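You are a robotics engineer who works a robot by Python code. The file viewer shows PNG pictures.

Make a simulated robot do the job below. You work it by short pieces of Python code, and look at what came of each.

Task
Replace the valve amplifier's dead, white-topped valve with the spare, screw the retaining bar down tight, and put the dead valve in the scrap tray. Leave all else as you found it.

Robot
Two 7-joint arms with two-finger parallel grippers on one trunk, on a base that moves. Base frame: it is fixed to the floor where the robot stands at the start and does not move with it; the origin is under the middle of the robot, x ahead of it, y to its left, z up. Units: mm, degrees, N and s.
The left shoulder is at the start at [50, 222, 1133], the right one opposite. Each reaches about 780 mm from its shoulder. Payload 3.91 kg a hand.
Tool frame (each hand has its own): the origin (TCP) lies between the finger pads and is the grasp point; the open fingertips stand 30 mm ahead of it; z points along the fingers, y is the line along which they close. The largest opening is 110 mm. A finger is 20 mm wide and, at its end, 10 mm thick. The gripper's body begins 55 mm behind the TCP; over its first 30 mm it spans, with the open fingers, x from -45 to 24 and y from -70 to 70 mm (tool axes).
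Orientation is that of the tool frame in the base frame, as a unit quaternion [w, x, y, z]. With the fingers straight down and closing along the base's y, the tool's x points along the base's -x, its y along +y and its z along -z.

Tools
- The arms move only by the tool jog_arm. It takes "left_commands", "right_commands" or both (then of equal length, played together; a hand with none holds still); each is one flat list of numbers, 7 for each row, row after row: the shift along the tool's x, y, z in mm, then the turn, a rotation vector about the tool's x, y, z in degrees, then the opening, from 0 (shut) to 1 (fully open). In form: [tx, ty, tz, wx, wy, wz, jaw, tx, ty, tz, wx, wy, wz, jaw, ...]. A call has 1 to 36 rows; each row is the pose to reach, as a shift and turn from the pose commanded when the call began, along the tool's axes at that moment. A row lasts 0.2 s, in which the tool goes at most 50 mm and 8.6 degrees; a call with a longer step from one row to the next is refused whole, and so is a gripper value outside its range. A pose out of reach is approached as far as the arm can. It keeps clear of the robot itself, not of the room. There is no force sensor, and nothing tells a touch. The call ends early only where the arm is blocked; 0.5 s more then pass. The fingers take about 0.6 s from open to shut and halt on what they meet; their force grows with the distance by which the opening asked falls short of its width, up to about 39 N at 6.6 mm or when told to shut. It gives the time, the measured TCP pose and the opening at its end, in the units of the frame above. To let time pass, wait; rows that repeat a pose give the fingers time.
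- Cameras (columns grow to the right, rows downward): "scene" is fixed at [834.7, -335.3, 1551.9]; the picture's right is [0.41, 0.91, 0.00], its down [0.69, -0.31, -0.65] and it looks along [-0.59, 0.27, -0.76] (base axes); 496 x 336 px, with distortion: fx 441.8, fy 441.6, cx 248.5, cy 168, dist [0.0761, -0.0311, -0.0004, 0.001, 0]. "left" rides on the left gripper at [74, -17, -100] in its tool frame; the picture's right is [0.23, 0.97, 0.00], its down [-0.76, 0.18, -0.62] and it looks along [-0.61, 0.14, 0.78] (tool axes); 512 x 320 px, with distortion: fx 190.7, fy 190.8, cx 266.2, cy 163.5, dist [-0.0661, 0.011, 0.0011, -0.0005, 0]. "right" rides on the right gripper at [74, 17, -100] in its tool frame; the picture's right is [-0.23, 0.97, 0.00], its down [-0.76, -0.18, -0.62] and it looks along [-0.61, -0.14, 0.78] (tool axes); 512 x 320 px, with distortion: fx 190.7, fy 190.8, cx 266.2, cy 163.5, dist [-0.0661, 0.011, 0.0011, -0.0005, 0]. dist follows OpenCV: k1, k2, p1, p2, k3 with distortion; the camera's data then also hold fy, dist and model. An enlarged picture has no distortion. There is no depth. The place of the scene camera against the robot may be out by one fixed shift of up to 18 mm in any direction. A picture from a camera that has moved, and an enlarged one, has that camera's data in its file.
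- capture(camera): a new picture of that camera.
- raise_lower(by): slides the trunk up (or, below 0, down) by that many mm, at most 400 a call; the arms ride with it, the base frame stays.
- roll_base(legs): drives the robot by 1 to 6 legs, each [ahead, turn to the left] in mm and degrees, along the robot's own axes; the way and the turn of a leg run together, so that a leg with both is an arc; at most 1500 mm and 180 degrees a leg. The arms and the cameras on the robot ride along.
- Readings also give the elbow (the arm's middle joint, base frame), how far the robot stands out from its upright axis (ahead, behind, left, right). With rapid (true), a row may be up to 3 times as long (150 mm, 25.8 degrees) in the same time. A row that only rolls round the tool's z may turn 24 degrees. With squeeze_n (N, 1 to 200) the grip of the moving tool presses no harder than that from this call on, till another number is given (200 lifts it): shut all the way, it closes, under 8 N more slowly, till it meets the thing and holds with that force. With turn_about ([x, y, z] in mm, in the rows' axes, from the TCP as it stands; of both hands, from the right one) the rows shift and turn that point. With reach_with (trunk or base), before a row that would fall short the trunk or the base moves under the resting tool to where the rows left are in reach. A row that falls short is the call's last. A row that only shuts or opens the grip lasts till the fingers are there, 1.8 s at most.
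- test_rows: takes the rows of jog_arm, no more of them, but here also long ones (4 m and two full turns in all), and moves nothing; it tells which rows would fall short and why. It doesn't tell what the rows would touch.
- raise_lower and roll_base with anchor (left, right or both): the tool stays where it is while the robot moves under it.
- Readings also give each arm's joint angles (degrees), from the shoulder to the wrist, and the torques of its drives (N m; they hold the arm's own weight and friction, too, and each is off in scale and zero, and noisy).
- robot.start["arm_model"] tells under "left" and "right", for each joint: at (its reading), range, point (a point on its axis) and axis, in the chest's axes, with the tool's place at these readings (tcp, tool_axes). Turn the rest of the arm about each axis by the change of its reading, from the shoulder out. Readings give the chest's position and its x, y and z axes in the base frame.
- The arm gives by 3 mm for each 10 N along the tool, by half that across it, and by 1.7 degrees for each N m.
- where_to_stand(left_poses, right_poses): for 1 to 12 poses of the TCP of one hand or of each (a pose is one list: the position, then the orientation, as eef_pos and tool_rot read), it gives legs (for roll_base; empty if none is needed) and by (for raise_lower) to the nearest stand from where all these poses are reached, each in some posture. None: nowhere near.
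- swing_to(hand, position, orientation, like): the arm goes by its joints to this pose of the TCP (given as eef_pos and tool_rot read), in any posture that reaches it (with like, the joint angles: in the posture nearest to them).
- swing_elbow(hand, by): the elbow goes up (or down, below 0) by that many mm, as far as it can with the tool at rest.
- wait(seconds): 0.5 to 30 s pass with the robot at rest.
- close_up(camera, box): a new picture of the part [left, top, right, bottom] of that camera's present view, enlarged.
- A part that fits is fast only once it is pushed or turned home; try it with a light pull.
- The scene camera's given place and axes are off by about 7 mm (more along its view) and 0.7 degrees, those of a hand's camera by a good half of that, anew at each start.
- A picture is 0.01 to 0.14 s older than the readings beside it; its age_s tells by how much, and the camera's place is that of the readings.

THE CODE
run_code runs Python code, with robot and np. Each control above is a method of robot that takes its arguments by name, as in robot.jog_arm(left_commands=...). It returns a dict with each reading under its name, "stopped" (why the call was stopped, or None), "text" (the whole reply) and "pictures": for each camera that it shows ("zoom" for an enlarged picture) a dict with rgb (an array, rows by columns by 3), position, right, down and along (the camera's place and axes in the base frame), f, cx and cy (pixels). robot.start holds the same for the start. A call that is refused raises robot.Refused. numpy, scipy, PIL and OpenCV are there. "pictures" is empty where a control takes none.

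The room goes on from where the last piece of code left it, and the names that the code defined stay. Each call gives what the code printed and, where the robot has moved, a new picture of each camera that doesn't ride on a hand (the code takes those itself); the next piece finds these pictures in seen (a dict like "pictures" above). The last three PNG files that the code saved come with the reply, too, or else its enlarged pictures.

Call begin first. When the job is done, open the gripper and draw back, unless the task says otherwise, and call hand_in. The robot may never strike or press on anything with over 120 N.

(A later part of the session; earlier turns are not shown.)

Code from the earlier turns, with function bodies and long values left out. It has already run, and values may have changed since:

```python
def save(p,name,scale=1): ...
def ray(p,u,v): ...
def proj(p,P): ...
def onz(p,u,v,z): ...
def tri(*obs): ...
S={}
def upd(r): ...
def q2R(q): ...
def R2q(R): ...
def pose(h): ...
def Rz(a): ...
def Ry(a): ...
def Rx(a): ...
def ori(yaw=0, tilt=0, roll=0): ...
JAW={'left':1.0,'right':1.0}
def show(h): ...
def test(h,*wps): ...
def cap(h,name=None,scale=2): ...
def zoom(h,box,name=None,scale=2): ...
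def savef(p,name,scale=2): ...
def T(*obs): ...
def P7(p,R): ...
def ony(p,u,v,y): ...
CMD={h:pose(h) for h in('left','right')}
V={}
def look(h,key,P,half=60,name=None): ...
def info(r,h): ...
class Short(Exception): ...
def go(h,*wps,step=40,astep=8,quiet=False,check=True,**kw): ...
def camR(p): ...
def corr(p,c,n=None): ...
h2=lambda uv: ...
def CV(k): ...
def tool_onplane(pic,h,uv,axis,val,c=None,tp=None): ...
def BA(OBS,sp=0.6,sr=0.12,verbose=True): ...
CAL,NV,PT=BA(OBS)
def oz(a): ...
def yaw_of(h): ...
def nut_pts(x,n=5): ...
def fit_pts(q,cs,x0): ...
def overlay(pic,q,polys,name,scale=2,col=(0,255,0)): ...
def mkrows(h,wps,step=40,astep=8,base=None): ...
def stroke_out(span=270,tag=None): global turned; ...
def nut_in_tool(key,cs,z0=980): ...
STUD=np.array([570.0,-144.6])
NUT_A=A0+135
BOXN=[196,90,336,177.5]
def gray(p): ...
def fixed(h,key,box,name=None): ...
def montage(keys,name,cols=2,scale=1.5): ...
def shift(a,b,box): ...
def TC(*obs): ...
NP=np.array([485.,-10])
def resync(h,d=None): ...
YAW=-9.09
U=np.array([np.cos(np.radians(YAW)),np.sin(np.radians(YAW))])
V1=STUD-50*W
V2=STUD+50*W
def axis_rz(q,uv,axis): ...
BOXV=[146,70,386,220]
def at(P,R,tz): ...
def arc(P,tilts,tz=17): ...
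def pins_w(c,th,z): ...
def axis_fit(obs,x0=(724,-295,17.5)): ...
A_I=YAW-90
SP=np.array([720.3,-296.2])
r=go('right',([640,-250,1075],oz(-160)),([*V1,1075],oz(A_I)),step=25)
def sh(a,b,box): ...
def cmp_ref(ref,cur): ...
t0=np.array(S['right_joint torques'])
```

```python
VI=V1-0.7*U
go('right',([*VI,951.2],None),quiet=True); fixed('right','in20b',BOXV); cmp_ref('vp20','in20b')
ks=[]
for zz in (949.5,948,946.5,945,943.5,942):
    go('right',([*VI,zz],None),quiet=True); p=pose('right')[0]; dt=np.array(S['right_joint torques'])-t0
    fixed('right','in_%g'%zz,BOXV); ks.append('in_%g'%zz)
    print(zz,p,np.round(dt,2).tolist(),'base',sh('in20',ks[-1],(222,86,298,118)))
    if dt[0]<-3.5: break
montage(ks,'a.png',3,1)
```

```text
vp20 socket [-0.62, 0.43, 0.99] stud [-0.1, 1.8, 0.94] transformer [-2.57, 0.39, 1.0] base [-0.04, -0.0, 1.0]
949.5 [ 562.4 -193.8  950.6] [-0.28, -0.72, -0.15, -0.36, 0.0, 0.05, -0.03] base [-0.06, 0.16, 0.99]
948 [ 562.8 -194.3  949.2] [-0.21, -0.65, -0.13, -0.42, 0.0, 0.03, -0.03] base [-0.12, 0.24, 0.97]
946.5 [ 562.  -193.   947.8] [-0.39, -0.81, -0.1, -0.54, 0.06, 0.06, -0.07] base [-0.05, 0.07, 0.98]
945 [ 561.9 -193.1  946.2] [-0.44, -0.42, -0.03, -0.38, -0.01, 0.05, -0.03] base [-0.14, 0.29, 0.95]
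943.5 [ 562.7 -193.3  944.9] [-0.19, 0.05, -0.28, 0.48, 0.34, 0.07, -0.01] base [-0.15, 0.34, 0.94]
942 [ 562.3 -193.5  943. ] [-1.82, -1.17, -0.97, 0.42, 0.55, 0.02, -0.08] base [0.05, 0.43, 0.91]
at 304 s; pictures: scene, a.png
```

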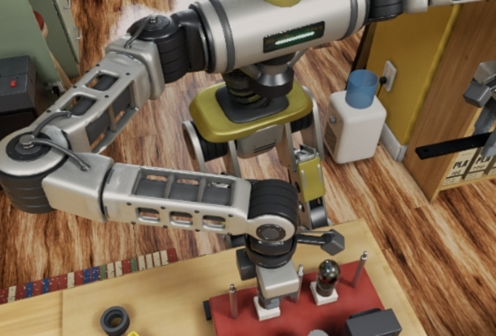

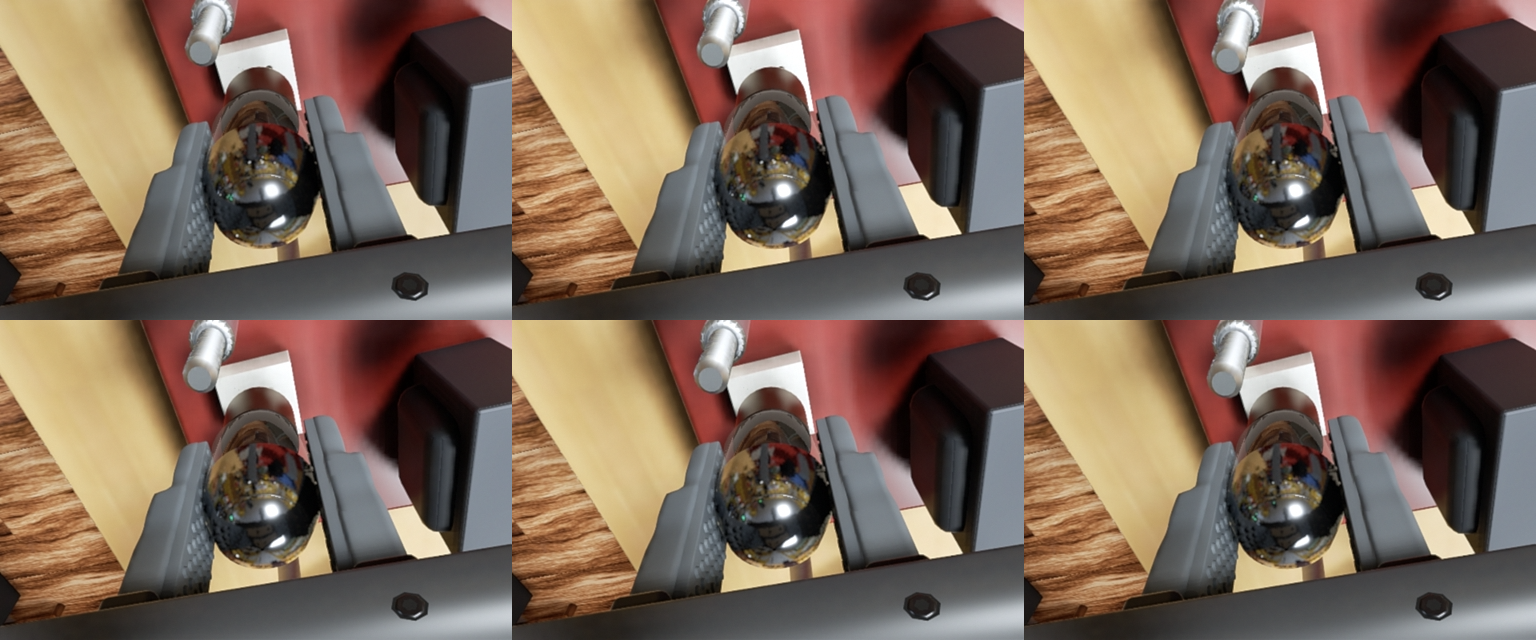

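```python
ks=[]
for zz in (940,938,936,934,932,930,928,926):
    go('right',([*VI,zz],None),quiet=True); p=pose('right')[0]; dt=np.array(S['right_joint torques'])-t0
    fixed('right','in_%g'%zz,BOXV); ks.append('in_%g'%zz)
    print(zz,p,np.round(dt,2).tolist(),'base',sh('vp0',ks[-1],(222,86,298,118)),'stud',sh('vp0',ks[-1],(170,60,208,100)),'sock',sh('vp0',ks[-1],(255,30,305,62)))
    if dt[0]<-8.5: break
montage([ks[-1],'vp0'],'a.png')
```

```text
940 [ 562.1 -193.8  942.6] [-2.41, -1.7, -1.15, 0.44, 0.6, -0.31, -0.02] base [0.12, -0.92, 0.87] stud [-0.54, -1.2, 0.84] sock [-1.58, -6.55, 0.99]
938 [ 562.1 -193.5  940.3] [-2.33, -0.44, -1.11, 0.86, 0.69, -0.12, -0.06] base [0.09, -0.57, 0.91] stud [9.0, -15.0, 0.91] sock [-1.26, -5.36, 0.99]
936 [ 561.8 -194.   938.9] [-2.62, -0.95, -1.28, 0.28, 0.46, 0.0, -0.12] base [0.08, -0.52, 0.94] stud [8.51, -13.49, 0.93] sock [-1.04, -4.65, 0.99]
934 [ 562.8 -194.2  937.6] [-3.54, -1.1, -2.01, 0.15, 0.35, -0.07, -0.13] base [0.15, -0.44, 0.95] stud [7.27, -11.38, 0.95] sock [-0.97, -3.86, 1.0]
932 [ 562.8 -194.2  937.3] [-4.01, -1.18, -2.48, 0.15, 0.21, -0.19, -0.07] base [0.09, -0.34, 0.97] stud [5.27, -10.53, 0.94] sock [-0.9, -3.52, 0.99]
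930 [ 563.5 -193.4  935.8] [-5.46, -0.45, -3.13, 0.6, 0.12, -0.51, -0.11] base [0.06, -0.22, 0.98] stud [4.84, -3.87, 0.96] sock [-0.76, -2.61, 0.99]
928 [ 562.5 -194.3  933. ] [-4.42, -0.46, -2.67, 0.44, 0.2, -0.43, -0.08] base [0.04, -0.05, 0.99] stud [2.94, 0.61, 0.97] sock [-0.33, -0.9, 1.0]
926 [ 562.7 -193.4  932.1] [-5.17, -0.72, -2.88, 0.45, 0.21, -0.6, -0.11] base [0.04, 0.06, 0.99] stud [1.44, 6.97, 0.98] sock [-0.13, 0.07, 1.0]
at 308 s; pictures: scene, a.png
```

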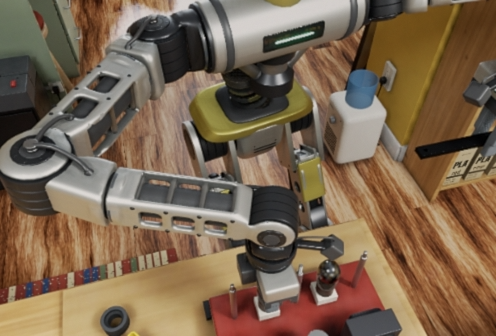

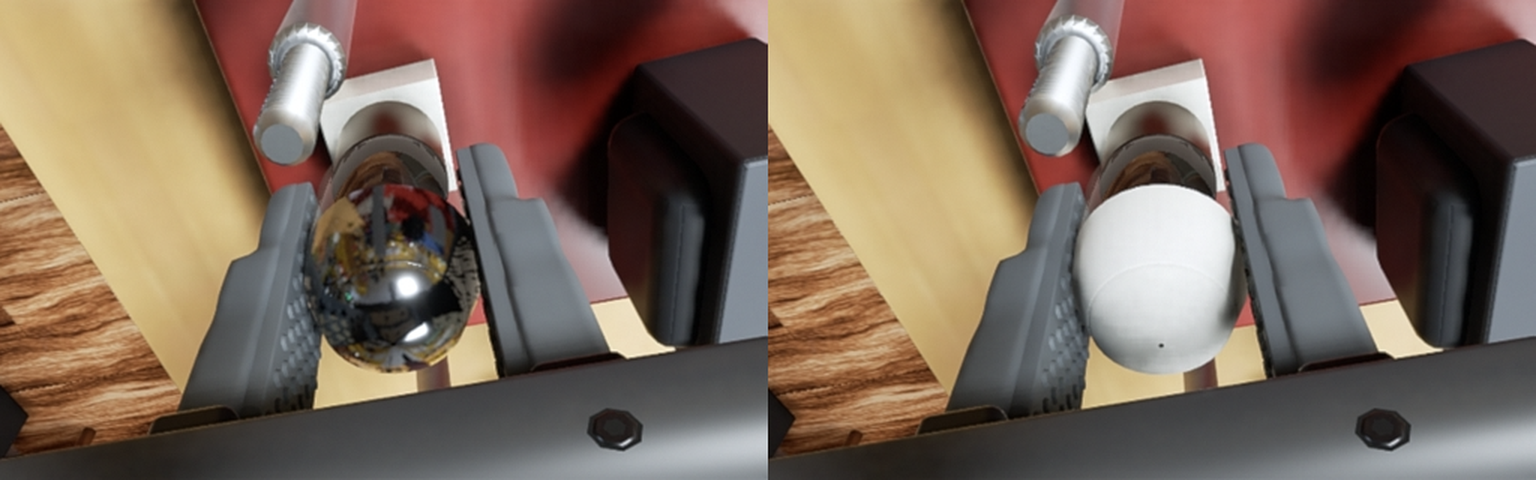

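```python
for zz in (924.5,923):
    go('right',([*VI,zz],None),quiet=True); p=pose('right')[0]; dt=np.array(S['right_joint torques'])-t0
    k='in_%g'%zz; fixed('right',k,BOXV)
    print(zz,p,np.round(dt,2).tolist(),'base',sh('vp0',k,(222,86,298,118)),'stud',sh('vp0',k,(170,60,208,100)),'sock',sh('vp0',k,(255,30,305,62)))
for zz in (926,928):
    go('right',([*VI,zz],None),quiet=True); p=pose('right')[0]; dt=np.array(S['right_joint torques'])-t0; print(zz,p,np.round(dt,2).tolist())
    if dt[0]>-2: break
```

```text
924.5 [ 562.6 -193.5  932.1] [-6.55, -0.82, -3.72, 0.2, 0.12, -0.73, -0.1] base [0.02, 0.09, 0.99] stud [1.67, 4.8, 0.98] sock [-0.05, 0.29, 1.0]
!! None clock: 308.6
left_eef_pos: [528.0, 200.8, 1068.5]
left_tool_rot: [0.003, -0.648, 0.762, -0.001]
left_opening: 19.7
left_joint angles: [114.4, 51.1, -95.8, 112.4, -71.2, 96.4, -37.8]
left_joint torques: [10.24, -2.92, 4.62, -2.21, -0.09, -0.17, 0.03]
left_elbow: [374.5, 440.4, 1220.0]
right_eef_pos: [562.6, -193.5, 932.0]
right_tool_rot: [0.001, 0.762, 0.648, -0.001]
right_opening: 33.8
right_joint angles: [94.0, 48.7, -97.9, 109.0, -89.2, 84.6, -20.5]
right_joint torques: [4.56, -1.39, 1.58, 0.86, 0.38, -0.89, -0.05]
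right_elbow: [405.0, -431.6, 1146.8]
right joints allow a turn about the tool's z of: [190.0, -150.0]
trunk travel left (down, up): [-382.0, 101.0]
robot x, y, heading: [137.7, -3.0, 0.0]
stands out: [480.0, 293.0, 504.0, 497.0]
chest position: [139.5, 1.0, 1136.4]
chest axes: [[1.0, 0.0024, 0.0011], [-0.0024, 1.0, -0.0002], [-0.0011, 0.0002, 1.0]]
Traceback (most recent call last):
  File "code73", line 3, in <module>
    go('right',([*VI,zz],None),quiet=True); p=pose('right')[0]; dt=np.array(S['right_joint torques'])-t0
    ~~^^^^^^^^^^^^^^^^^^^^^^^^^^^^^^^^^^^^
  File "code17", line 14, in go
    print('!!',r['stopped'],r['text']); CMD[h]=pose(h); raise Short('move ended short')
                                                        ^^^^^^^^^^^^^^^^^^^^^^^^^^^^^^^
Short: move ended short
at 309 s; pictures: scene, 633_zoom.png
```

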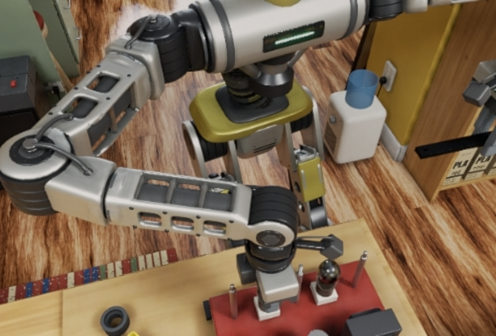

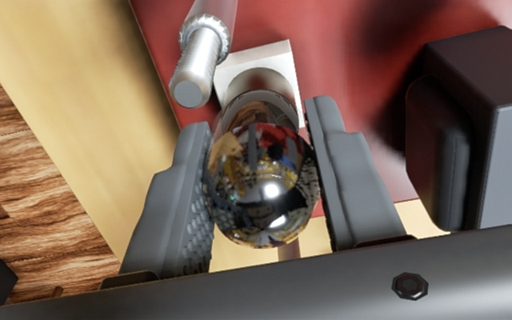

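```python
def relax(h,t0,sign=1,thr=1.0,n=8,d=1.5):
    for i in range(n):
        dt=np.array(S[h+'_joint torques'])-t0
        print(pose(h)[0],np.round(dt,2).tolist())
        if sign*dt[0]>-thr: break
        upd(robot.jog_arm(**{h+'_commands':[0,0,-sign*d,0,0,0,JAW[h]]}))
    CMD[h]=(pose(h)[0],CMD[h][1])
CMD['right']=(pose('right')[0],oz(A_I))
relax('right',t0,thr=1.5)
go('right',(None,None,0.3),(None,None,0.35),(None,None,0.45),(None,None,0.55),(None,None,0.55))
fixed('right','in_rel',BOXV)
go('right',([*V1,960],None),([*V1,1030],None),step=20)
r=go('right',([*V1,1050],oz(YAW)),([500,-190,1030],ori(YAW,15,0)))
look('right','chk1',[566,-150,900],100,'a.png')
zoom('scene',[230,245,350,335],'b.png')
```

```text
[ 562.6 -193.5  932. ] [-7.49, -1.29, -4.18, 1.14, 0.4, -0.8, -0.03]
[ 562.5 -193.5  932. ] [-5.77, -2.79, -3.48, 0.78, 0.69, -0.79, -0.01]
[ 562.5 -193.5  932. ] [-4.22, -1.1, -2.76, 1.33, 0.65, -0.36, -0.02]
[ 562.6 -193.5  932. ] [-3.01, -0.89, -1.68, 0.15, 0.41, -0.11, -0.13]
[ 562.6 -193.5  932. ] [-2.38, -0.48, -1.47, 1.12, 0.65, 0.0, -0.06]
[ 562.6 -193.5  932. ] [-1.31, -0.77, -0.78, 0.25, 0.51, 0.15, -0.13]
right pos [ 562.4 -193.4  931.7] err [-0.2  0.1 -0.3] rot err [-0.06, 0.25, -0.24] open 60.3 t 312.2
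right pos [ 560.8 -195.  1030.9] err [-1.3 -1.   0.9] rot err [-0.06, 0.25, -0.24] open 60.3 t 314.3
right pos [ 501.2 -188.2 1028.1] err [ 1.2  1.8 -1.9] rot err [0.25, -0.24, -0.02] open 60.3 t 317.6
at 318 s; pictures: scene, a.png, b.png
```

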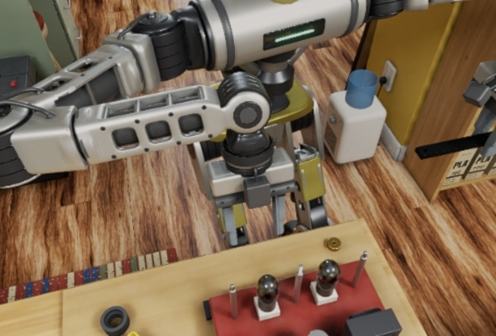

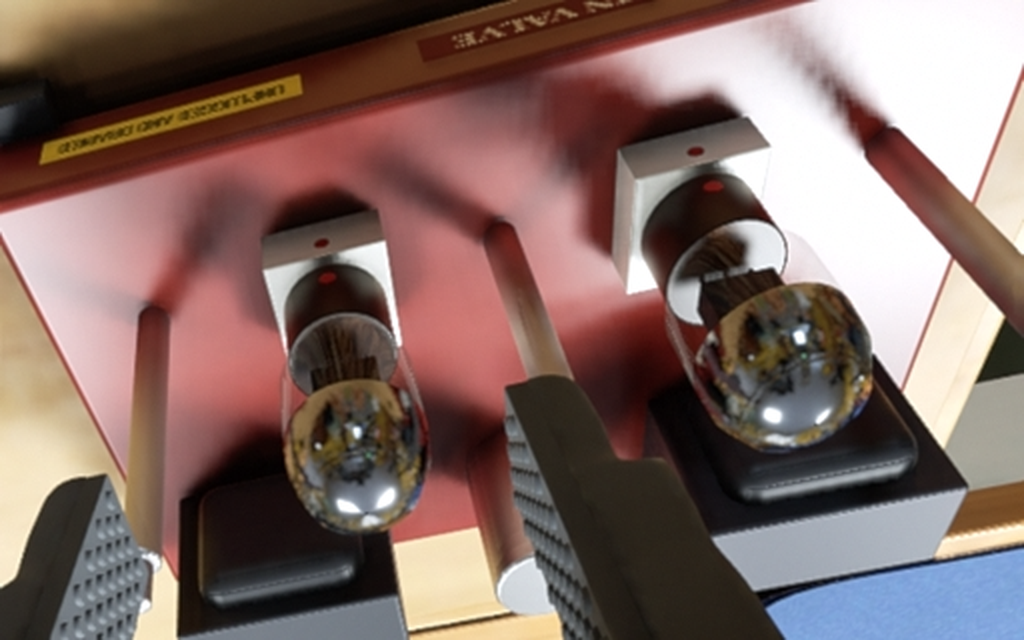

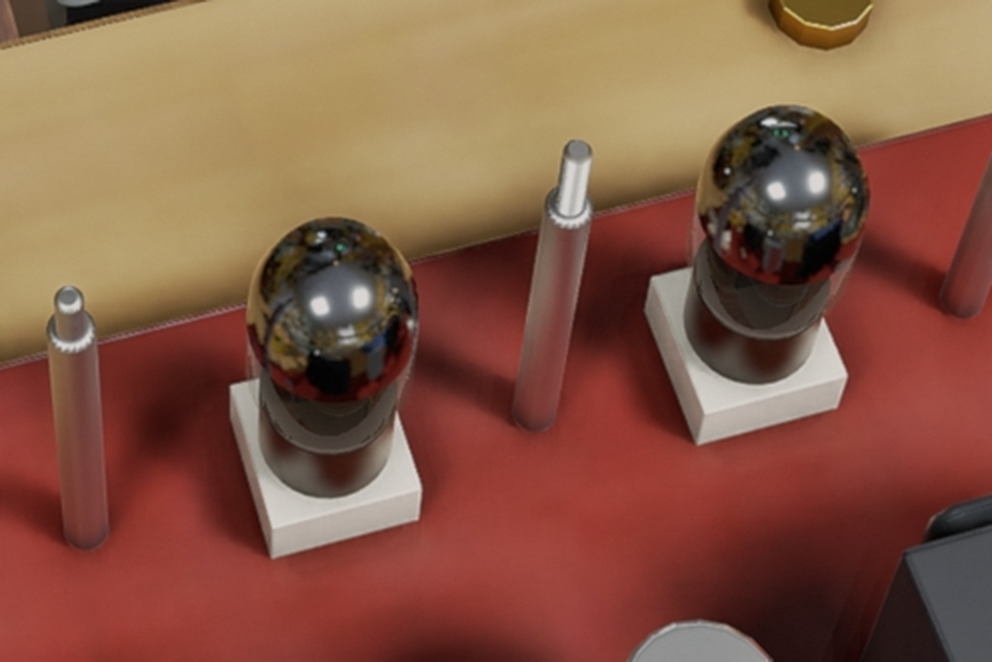

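```python
def onU(q,uv,c,off):
    o,d=ray(q,*h2(uv)); t=((c-o[:2])@U+off)/(d[:2]@U); return o+t*d
q=corr(V['chk1'],CAL['right'])
print('spare',onU(q,(327,277),V1,-14.3)-onU(q,(321,243),V1,-17),'other',onU(q,(713,186),V2,-14.3)-onU(q,(695,152),V2,-17),'dead was',onU(CV('rf'),(394,230),V1,-14.3)-onU(CV('rf'),(388,196),V1,-17))
go('right',([500,-260,1070],oz(YAW)),([520,-430,1060],oz(-20)),step=30)
go('left',([*STUD,1070],None),step=25)
go('left',([*STUD,1040],None),step=12)
fixed('left','bb1040',BOXN); fixed('left','bbw1040',[66,0,466,250])
montage(['bb1040','br1040','bbw1040','brw1040'],'a.png')
```

```text
spare [ 2.7 -0.3 12.4] other [ 2.8  0.3 12.8] dead was [ 2.7 -0.2 13.5]
right pos [ 517.6 -431.5 1059.6] err [-2.4 -1.5 -0.4] rot err [0.15, 0.21, 0.08] open 60.3 t 319.8
left pos [ 568.  -145.2 1067.4] err [-2.  -0.6 -2.6] rot err [0.3, -0.35, -0.24] open 19.7 t 323.1
left pos [ 568.5 -143.2 1039.1] err [-1.5  1.4 -0.9] rot err [0.21, -0.42, -0.24] open 19.7 t 324.1
at 324 s; pictures: scene, a.png
```

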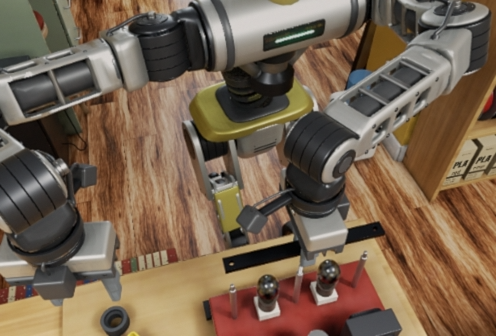

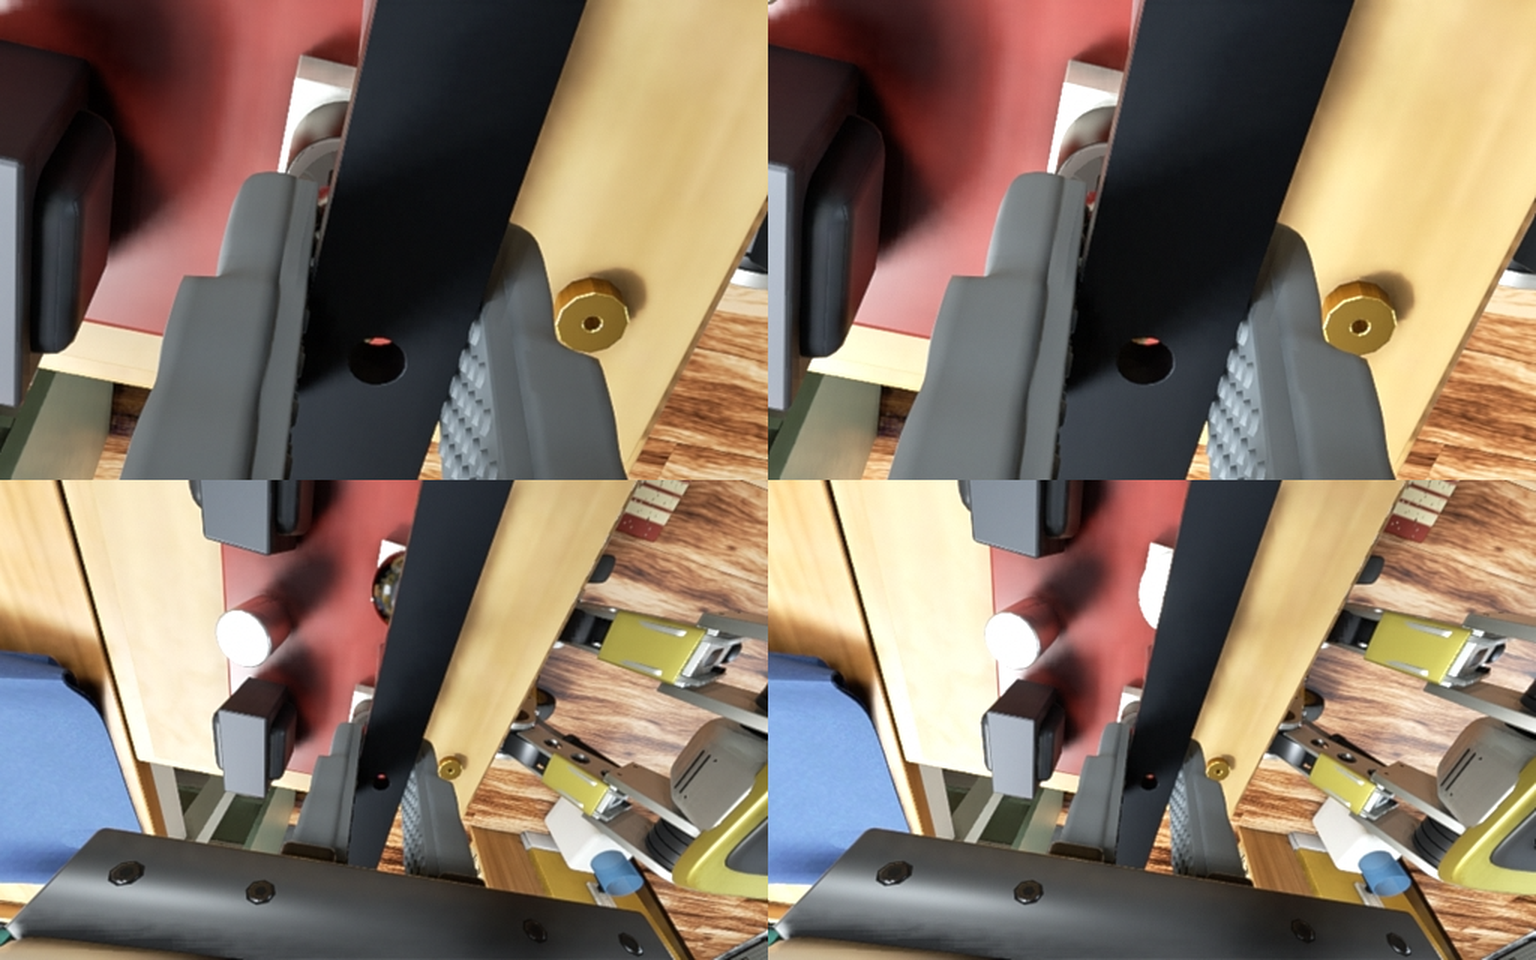

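```python
def cmpb(ref,refw,cur,curw):
    print(ref,'sock2',sh(ref,cur,(188,72,228,105)),'nut',sh(ref,cur,(415,235,450,280)),'cap',sh(refw,curw,(115,95,170,150)),'t1',sh(refw,curw,(100,18,170,60)),'t2',sh(refw,curw,(118,150,175,200)))
go('left',([*STUD,1005],None),step=12)
go('left',([*STUD,995],None),step=5); t0L=np.array(S['left_joint torques']); print(t0L)
fixed('left','bb995',BOXN); fixed('left','bbw995',[66,0,466,250])
cmpb('br995','brw995','bb995','bbw995'); cmpb('br989','brw989','br995','brw995'); cmpb('br985','brw985','br989','brw989')
montage(['bb995','br995','bbw995','brw995'],'a.png')
```

```text
left pos [ 568.3 -143.8 1004.3] err [-1.7  0.8 -0.7] rot err [0.21, -0.42, -0.24] open 19.7 t 325.0
left pos [ 571.  -143.2  994.4] err [ 1.   1.4 -0.6] rot err [0.22, -0.26, -0.24] open 19.7 t 325.6
[12.8  1.2  4.1 -1.7 -0.2 -0.2  0. ]
br995 sock2 [1.97, -2.57, 0.97] nut [0.47, -3.23, 0.99] cap [2.2, -0.68, 0.99] t1 [3.46, 0.07, 0.98] t2 [2.13, -1.07, 1.0]
br989 sock2 [1.51, -6.58, 0.99] nut [-1.85, -7.07, 0.99] cap [2.55, -2.18, 0.99] t1 [3.57, -0.57, 0.99] t2 [3.0, -2.97, 0.99]
br985 sock2 [0.58, -6.17, 0.99] nut [-2.27, -5.85, 0.99] cap [1.73, -2.31, 0.99] t1 [2.07, -1.29, 1.0] t2 [1.79, -2.95, 0.99]
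at 326 s; pictures: scene, a.png
```

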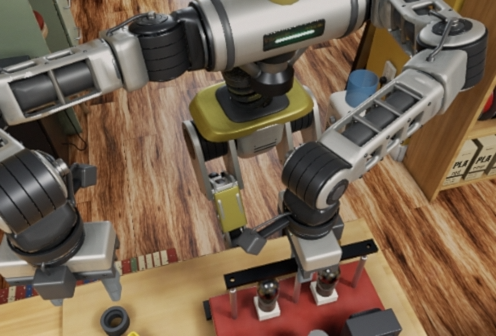

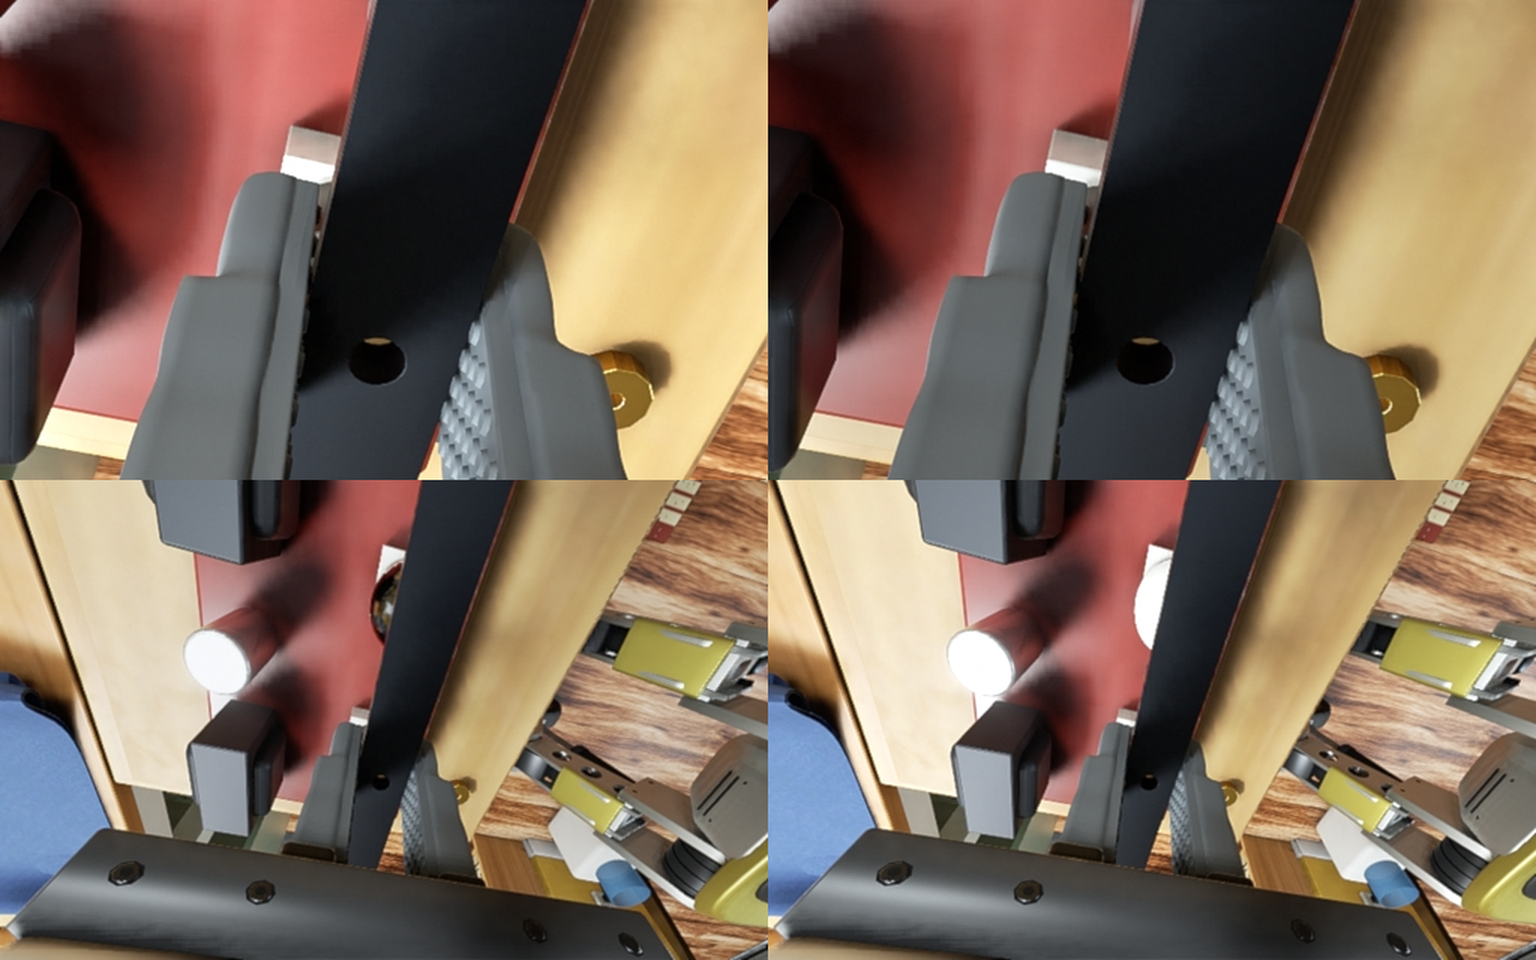

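```python
BI=STUD-0.3*U*-1*0   # keep the same line
ks=[]
for zz in (992,990,988,986,984,982,980,978,976,974,972,970.5):
    go('left',([*BI,zz],None),quiet=True); p=pose('left')[0]; dt=np.array(S['left_joint torques'])-t0L
    k='bb_%g'%zz; fixed('left',k,BOXN); ks.append(k)
    print(zz,p,np.round(dt,2).tolist())
    if dt[0]<-2.5 or p[2]-zz>3: break
montage(ks[-9:],'a.png',3,1)
zoom('scene',[210,230,390,320],'b.png')
```

```text
992 [ 570.  -144.7  991.6] [0.03, -0.23, 0.03, -0.12, 0.06, -0.01, -0.01]
990 [ 570.5 -145.1  989.7] [-0.18, -0.42, 0.02, -0.01, 0.07, -0.05, 0.01]
988 [ 570.4 -144.2  987.2] [-0.4, -1.08, -0.11, -0.15, 0.01, 0.0, 0.02]
986 [ 570.6 -144.   983.7] [-0.18, -0.82, -0.16, 0.18, 0.03, -0.02, 0.01]
984 [ 570.6 -144.2  983.8] [-0.25, -0.78, -0.15, 0.03, 0.03, 0.05, 0.03]
982 [ 570.3 -145.   980.8] [-0.16, -1.14, 0.05, -0.05, 0.06, 0.01, 0.0]
980 [ 570.  -143.4  978.1] [-0.01, -1.14, -0.12, 0.01, 0.03, -0.01, 0.01]
978 [ 571.1 -145.1  976.2] [0.04, -1.34, 0.07, 0.08, 0.05, -0.01, 0.02]
976 [ 570.3 -144.   973.3] [-0.12, -1.09, -0.09, -0.04, 0.06, -0.01, 0.02]
974 [ 569.6 -145.1  972.7] [-0.24, -0.13, -0.29, -0.67, -0.12, 0.32, -0.05]
972 [ 569.5 -143.3  972. ] [-1.29, -1.45, -0.82, -0.21, -0.05, 0.05, -0.04]
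970.5 [ 569.5 -143.3  972. ] [-2.39, -1.72, -1.55, -0.19, -0.03, -0.02, -0.02]
at 332 s; pictures: scene, a.png, b.png
```

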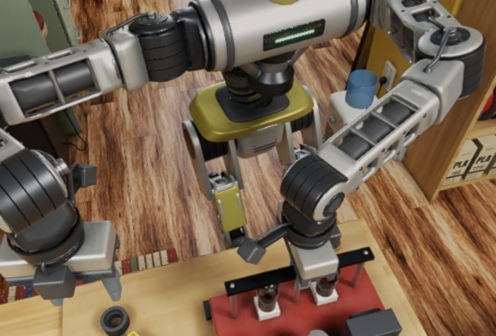

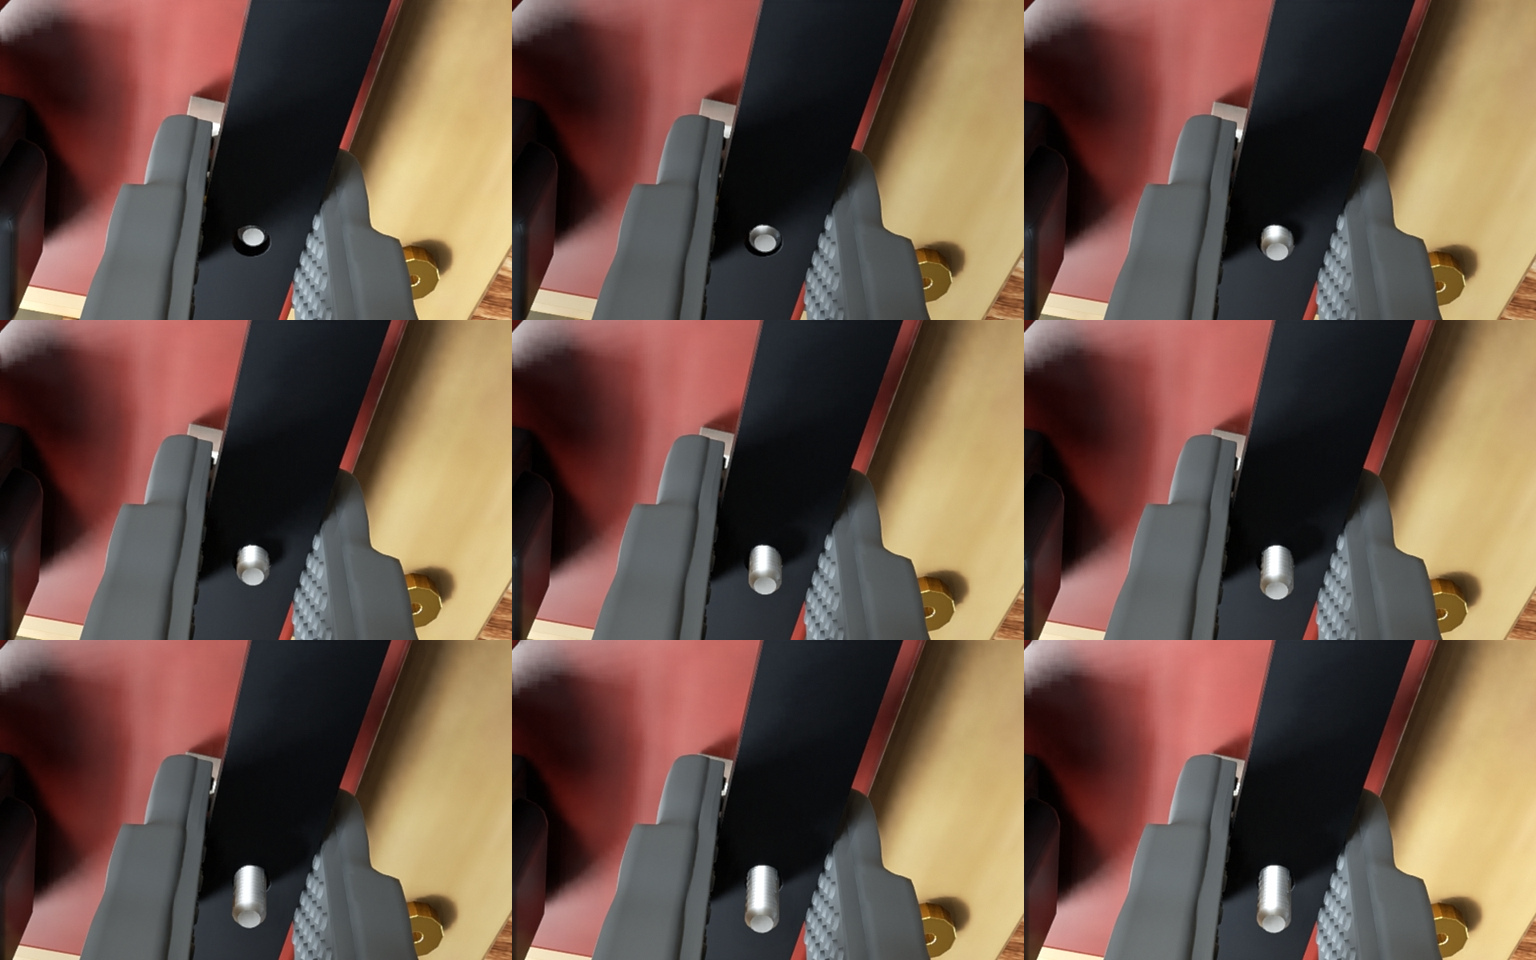

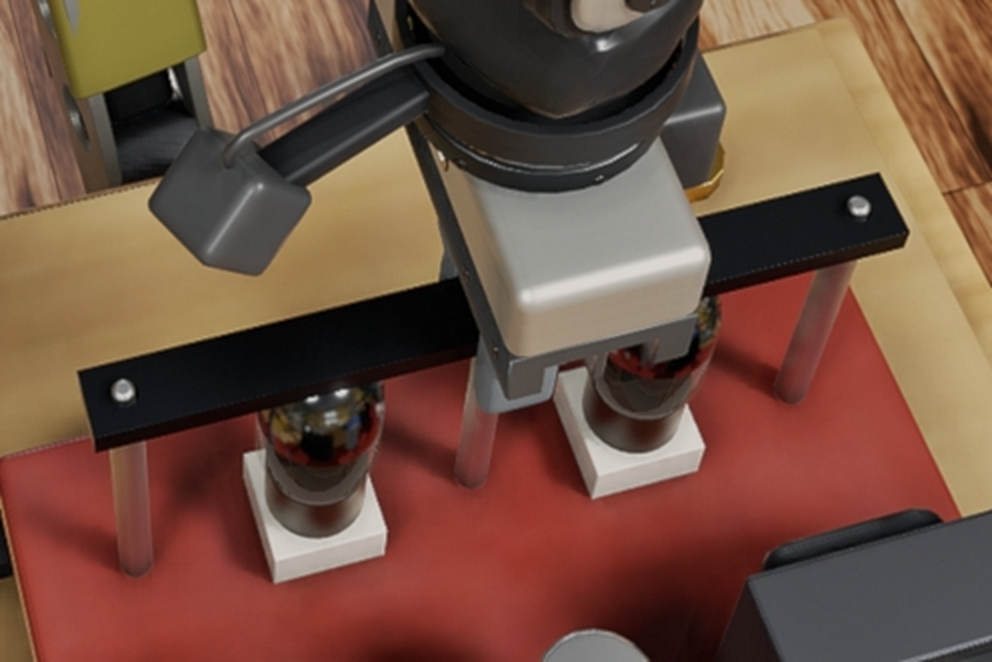

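```python
go('left',([*BI,972.3],None),quiet=True)
go('left',(None,None,0.2),(None,None,0.3),(None,None,0.42),(None,None,0.42))
fixed('left','bb_rel',BOXN); print('stud shift vs start',sh('b2','bb_rel',(232,215,280,298)))
go('left',([*STUD,1010],None),([*STUD,1060],None),step=20)
go('left',([540,-110,1070],oz(60)),([480,-30,1040],oz(-9)),step=30)
go('left',([*NP,900],None),([*NP,860],None),step=25)
z=fixed('left','np1',BOXN,'a.png')
```

```text
left pos [ 570.5 -143.2  970.1] err [ 0.5  1.4 -2.2] rot err [-0.09, -0.07, -0.08] open 45.7 t 334.3
stud shift vs start [-5.21, 4.84, 0.99]
left pos [ 569.7 -143.9 1059.2] err [-0.3  0.7 -0.8] rot err [-0.09, -0.07, -0.08] open 45.7 t 335.7
left pos [ 480.2  -29.3 1036.6] err [ 0.2  0.7 -3.4] rot err [-0.26, -0.32, -0.29] open 45.7 t 338.6
left pos [485.2  -9.6 856.8] err [ 0.2  0.4 -3.2] rot err [-0.12, -0.11, 0.05] open 45.7 t 340.8
at 341 s; pictures: scene, a.png
```

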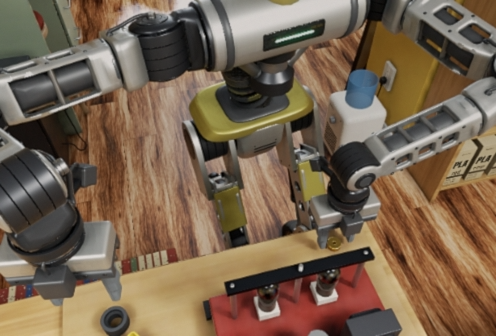

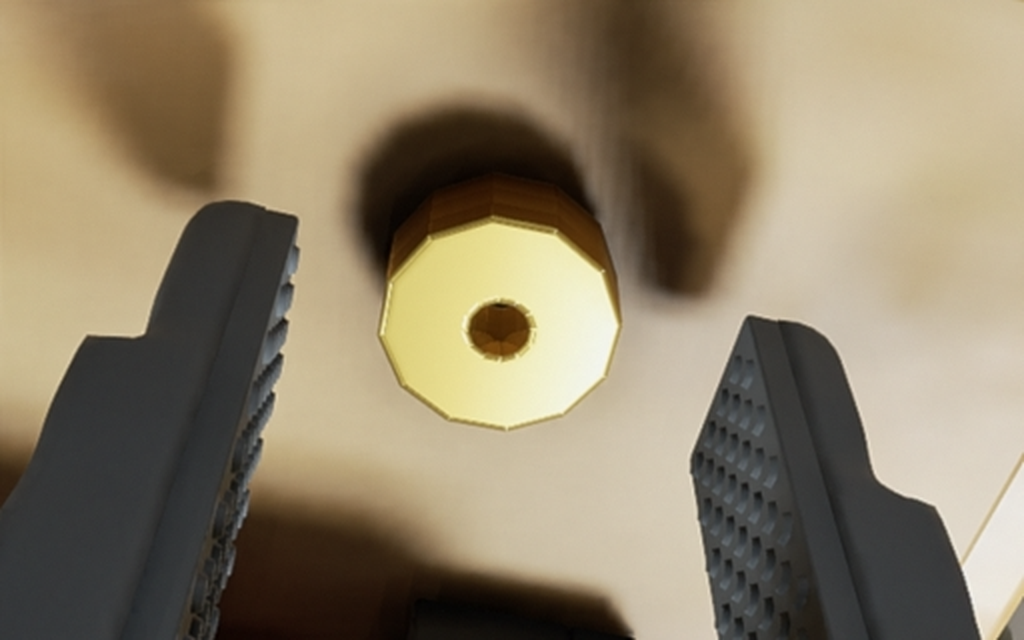

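```python
resync('left',[0,0.4,-2.5])
go('left',([*NP,848],None),step=6); t1=np.array(S['left_joint torques'])
go('left',([*NP,844.5],None)); go('left',([*NP,843],None)); print(np.array(S['left_joint torques'])-t1)
z=fixed('left','np2',BOXN,'a.png')
print(sh('nput2','np2',(195,130,315,250)))
```

```text
left pos [483.7  -9.8 847.6] err [-1.3  0.2 -0.4] rot err [-0.12, -0.11, 0.05] open 45.7 t 341.4
left pos [484.8  -9.7 844.8] err [-0.2  0.3  0.3] rot err [-0.12, -0.11, 0.05] open 45.7 t 341.9
left pos [485.2  -9.9 844. ] err [0.2 0.1 1. ] rot err [-0.12, -0.11, 0.05] open 45.7 t 342.4
[-0.5  0.  -0.1 -0.3 -0.  -0.1 -0. ]
[-4.31, 1.19, 0.99]
at 342 s; pictures: scene, a.png
```

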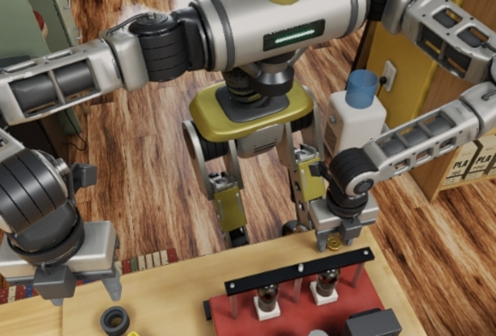

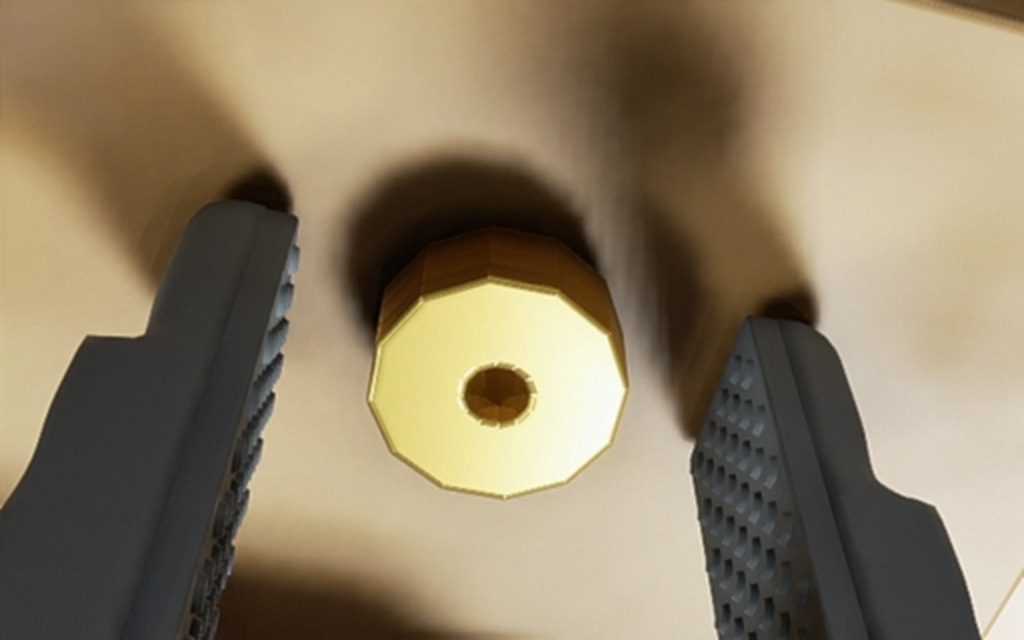

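```python
p,R=CMD['left']; pn=p+R@[0,-0.8,1.3]
go('left',(pn,None)); print(np.array(S['left_joint torques'])-t1)
go('left',(None,None,0.3),(None,None,0.24),(None,None,0.0),(None,None,0.0),squeeze_n=20)
go('left',(pn+[0,0,4],None),(pn+[0,0,15],None),step=4)
z=fixed('left','np3',BOXN,'a.png')
print(sh('nput','np3',(205,135,300,240)))
```

```text
left pos [483.7 -10.8 841.8] err [-1.2 -0.   0.1] rot err [-0.12, -0.11, 0.05] open 45.7 t 342.8
[-0.1  0.1  0.1 -0.2 -0.1  0.1  0. ]
left pos [483.7 -10.8 841.7] err [-1.2 -0.   0. ] rot err [-0.11, 0.01, 0.05] open 25.5 t 344.6
left pos [485.4 -10.3 857.1] err [0.5 0.5 0.4] rot err [-0.11, 0.01, 0.05] open 25.5 t 345.7
[-0.66, -2.29, 0.98]
at 346 s; pictures: scene, a.png
```

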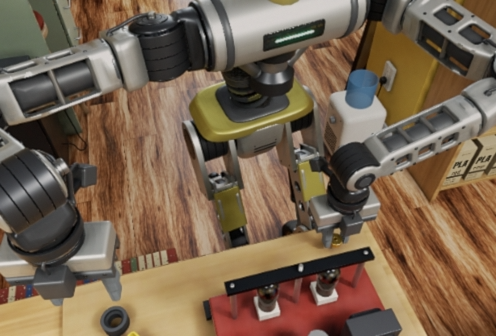

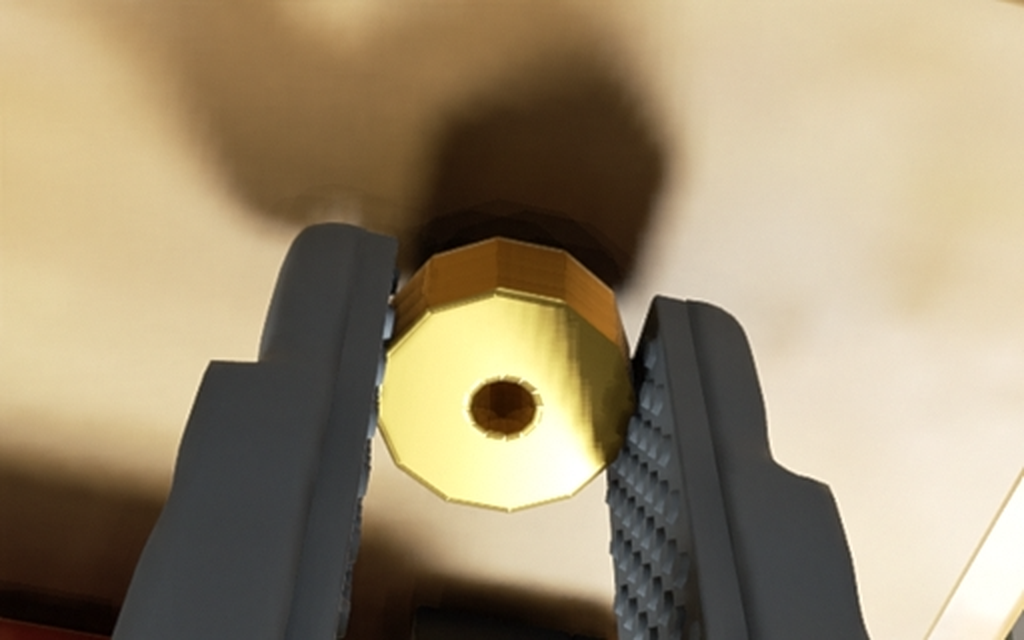

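```python
go('left',([*NP,900],None),([480,-30,1040],None),step=30)
go('left',([540,-110,1060],oz(50)),([*STUD,1055],oz(NUT_A)),step=30)
go('left',([*STUD,1040],None),step=8)
fixed('left','nb1040',BOXN); print('stud',sh('nr1040','nb1040',(230,70,268,118)),'sock',sh('nr1040','nb1040',(172,25,215,70)),'nut',sh('nr1040','nb1040',(205,135,300,240)))
go('left',([*STUD,1025],None),([*STUD,1013],None),step=6); t1=np.array(S['left_joint torques']); print(t1)
fixed('left','nb1013',BOXN); print('sock',sh('nr1013','nb1013',(170,50,215,100)),'tr',sh('nr1013','nb1013',(16,60,60,140)),'edge',sh('nr1013','nb1013',(300,20,380,100)))
montage(['nb1040','nr1040','nb1013','nr1013'],'a.png')
```

```text
left pos [ 479.3  -27.7 1041.4] err [-0.7  2.3  1.4] rot err [-0.12, -0.11, -0.06] open 25.5 t 347.6
left pos [ 569.7 -144.6 1054.6] err [-0.3  0.  -0.4] rot err [0.16, -0.17, 0.11] open 25.5 t 350.7
left pos [ 570.1 -143.8 1040.2] err [0.1 0.8 0.2] rot err [0.16, -0.17, 0.04] open 25.5 t 351.4
stud [6.03, -4.75, 0.99] sock [3.48, -4.77, 0.99] nut [-0.94, -1.89, 0.97]
left pos [ 569.4 -144.1 1013. ] err [-0.6  0.5  0. ] rot err [0.24, -0.25, 0.04] open 25.5 t 352.7
[12.8  0.9  3.9 -2.4 -0.1 -0.2  0. ]
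sock [2.2, -6.47, 0.99] tr [3.22, -7.27, 0.98] edge [0.04, -2.98, 0.99]
at 353 s; pictures: scene, a.png
```

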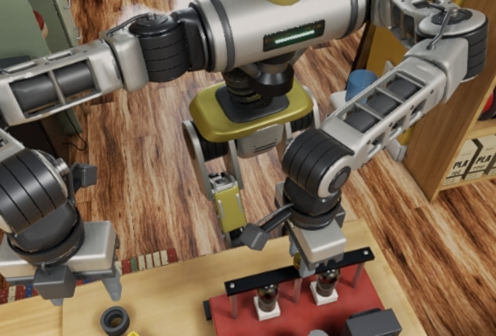

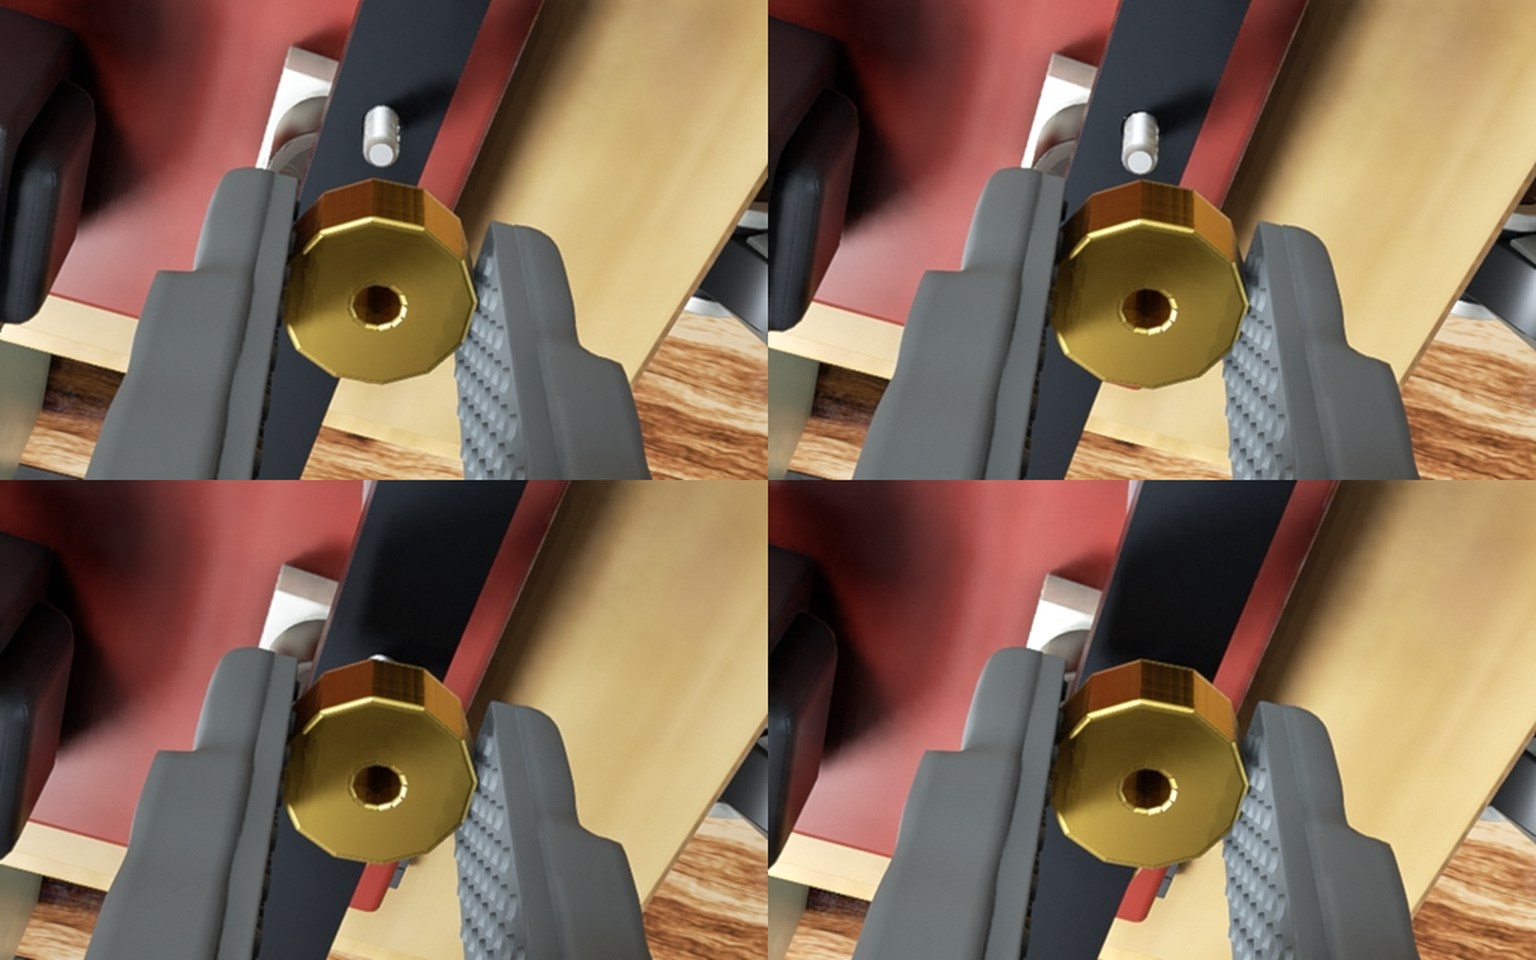

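```python
def toolpt(key,uv1,zt):
    pic=V[key]; p,R=pic['tool']; o,d=ray(corr(pic,CAL[pic['hand']]),*uv1); o=R.T@(o-p); d=R.T@d
    return o+d*(zt-o[2])/d[2]
for key,uv in (('nb1040',(381/1.5-.17,154.5/1.5-.17)),('nr1040',((1140-768)/1.5-.17,161.5/1.5-.17))):
    p,R=V[key]['tool']; t=toolpt(key,uv,p[2]-978.3); print(key,'stud in tool',t,'world',p+R@t)
x=nut_in_tool('np3',[(498,287),(568,301),(635,405),(620,463),(571,497),(510,512),(447,500),(397,463),(427,307)],840)
def amp_pose(key):
    pass
montage(['nb1013'],'a.png',1,2)
```

```text
nb1040 stud in tool [ 2.1  0.5 61.9] world [ 569.6 -145.7  978.3]
nr1040 stud in tool [ 1.3 -1.9 62.4] world [ 571.  -146.4  978.3]
np3 world [482.76, -10.87, 838.83, -143.37] err 2.34 tool [ 2.5 -0.9 18.3]
at 353 s; pictures: a.png
```

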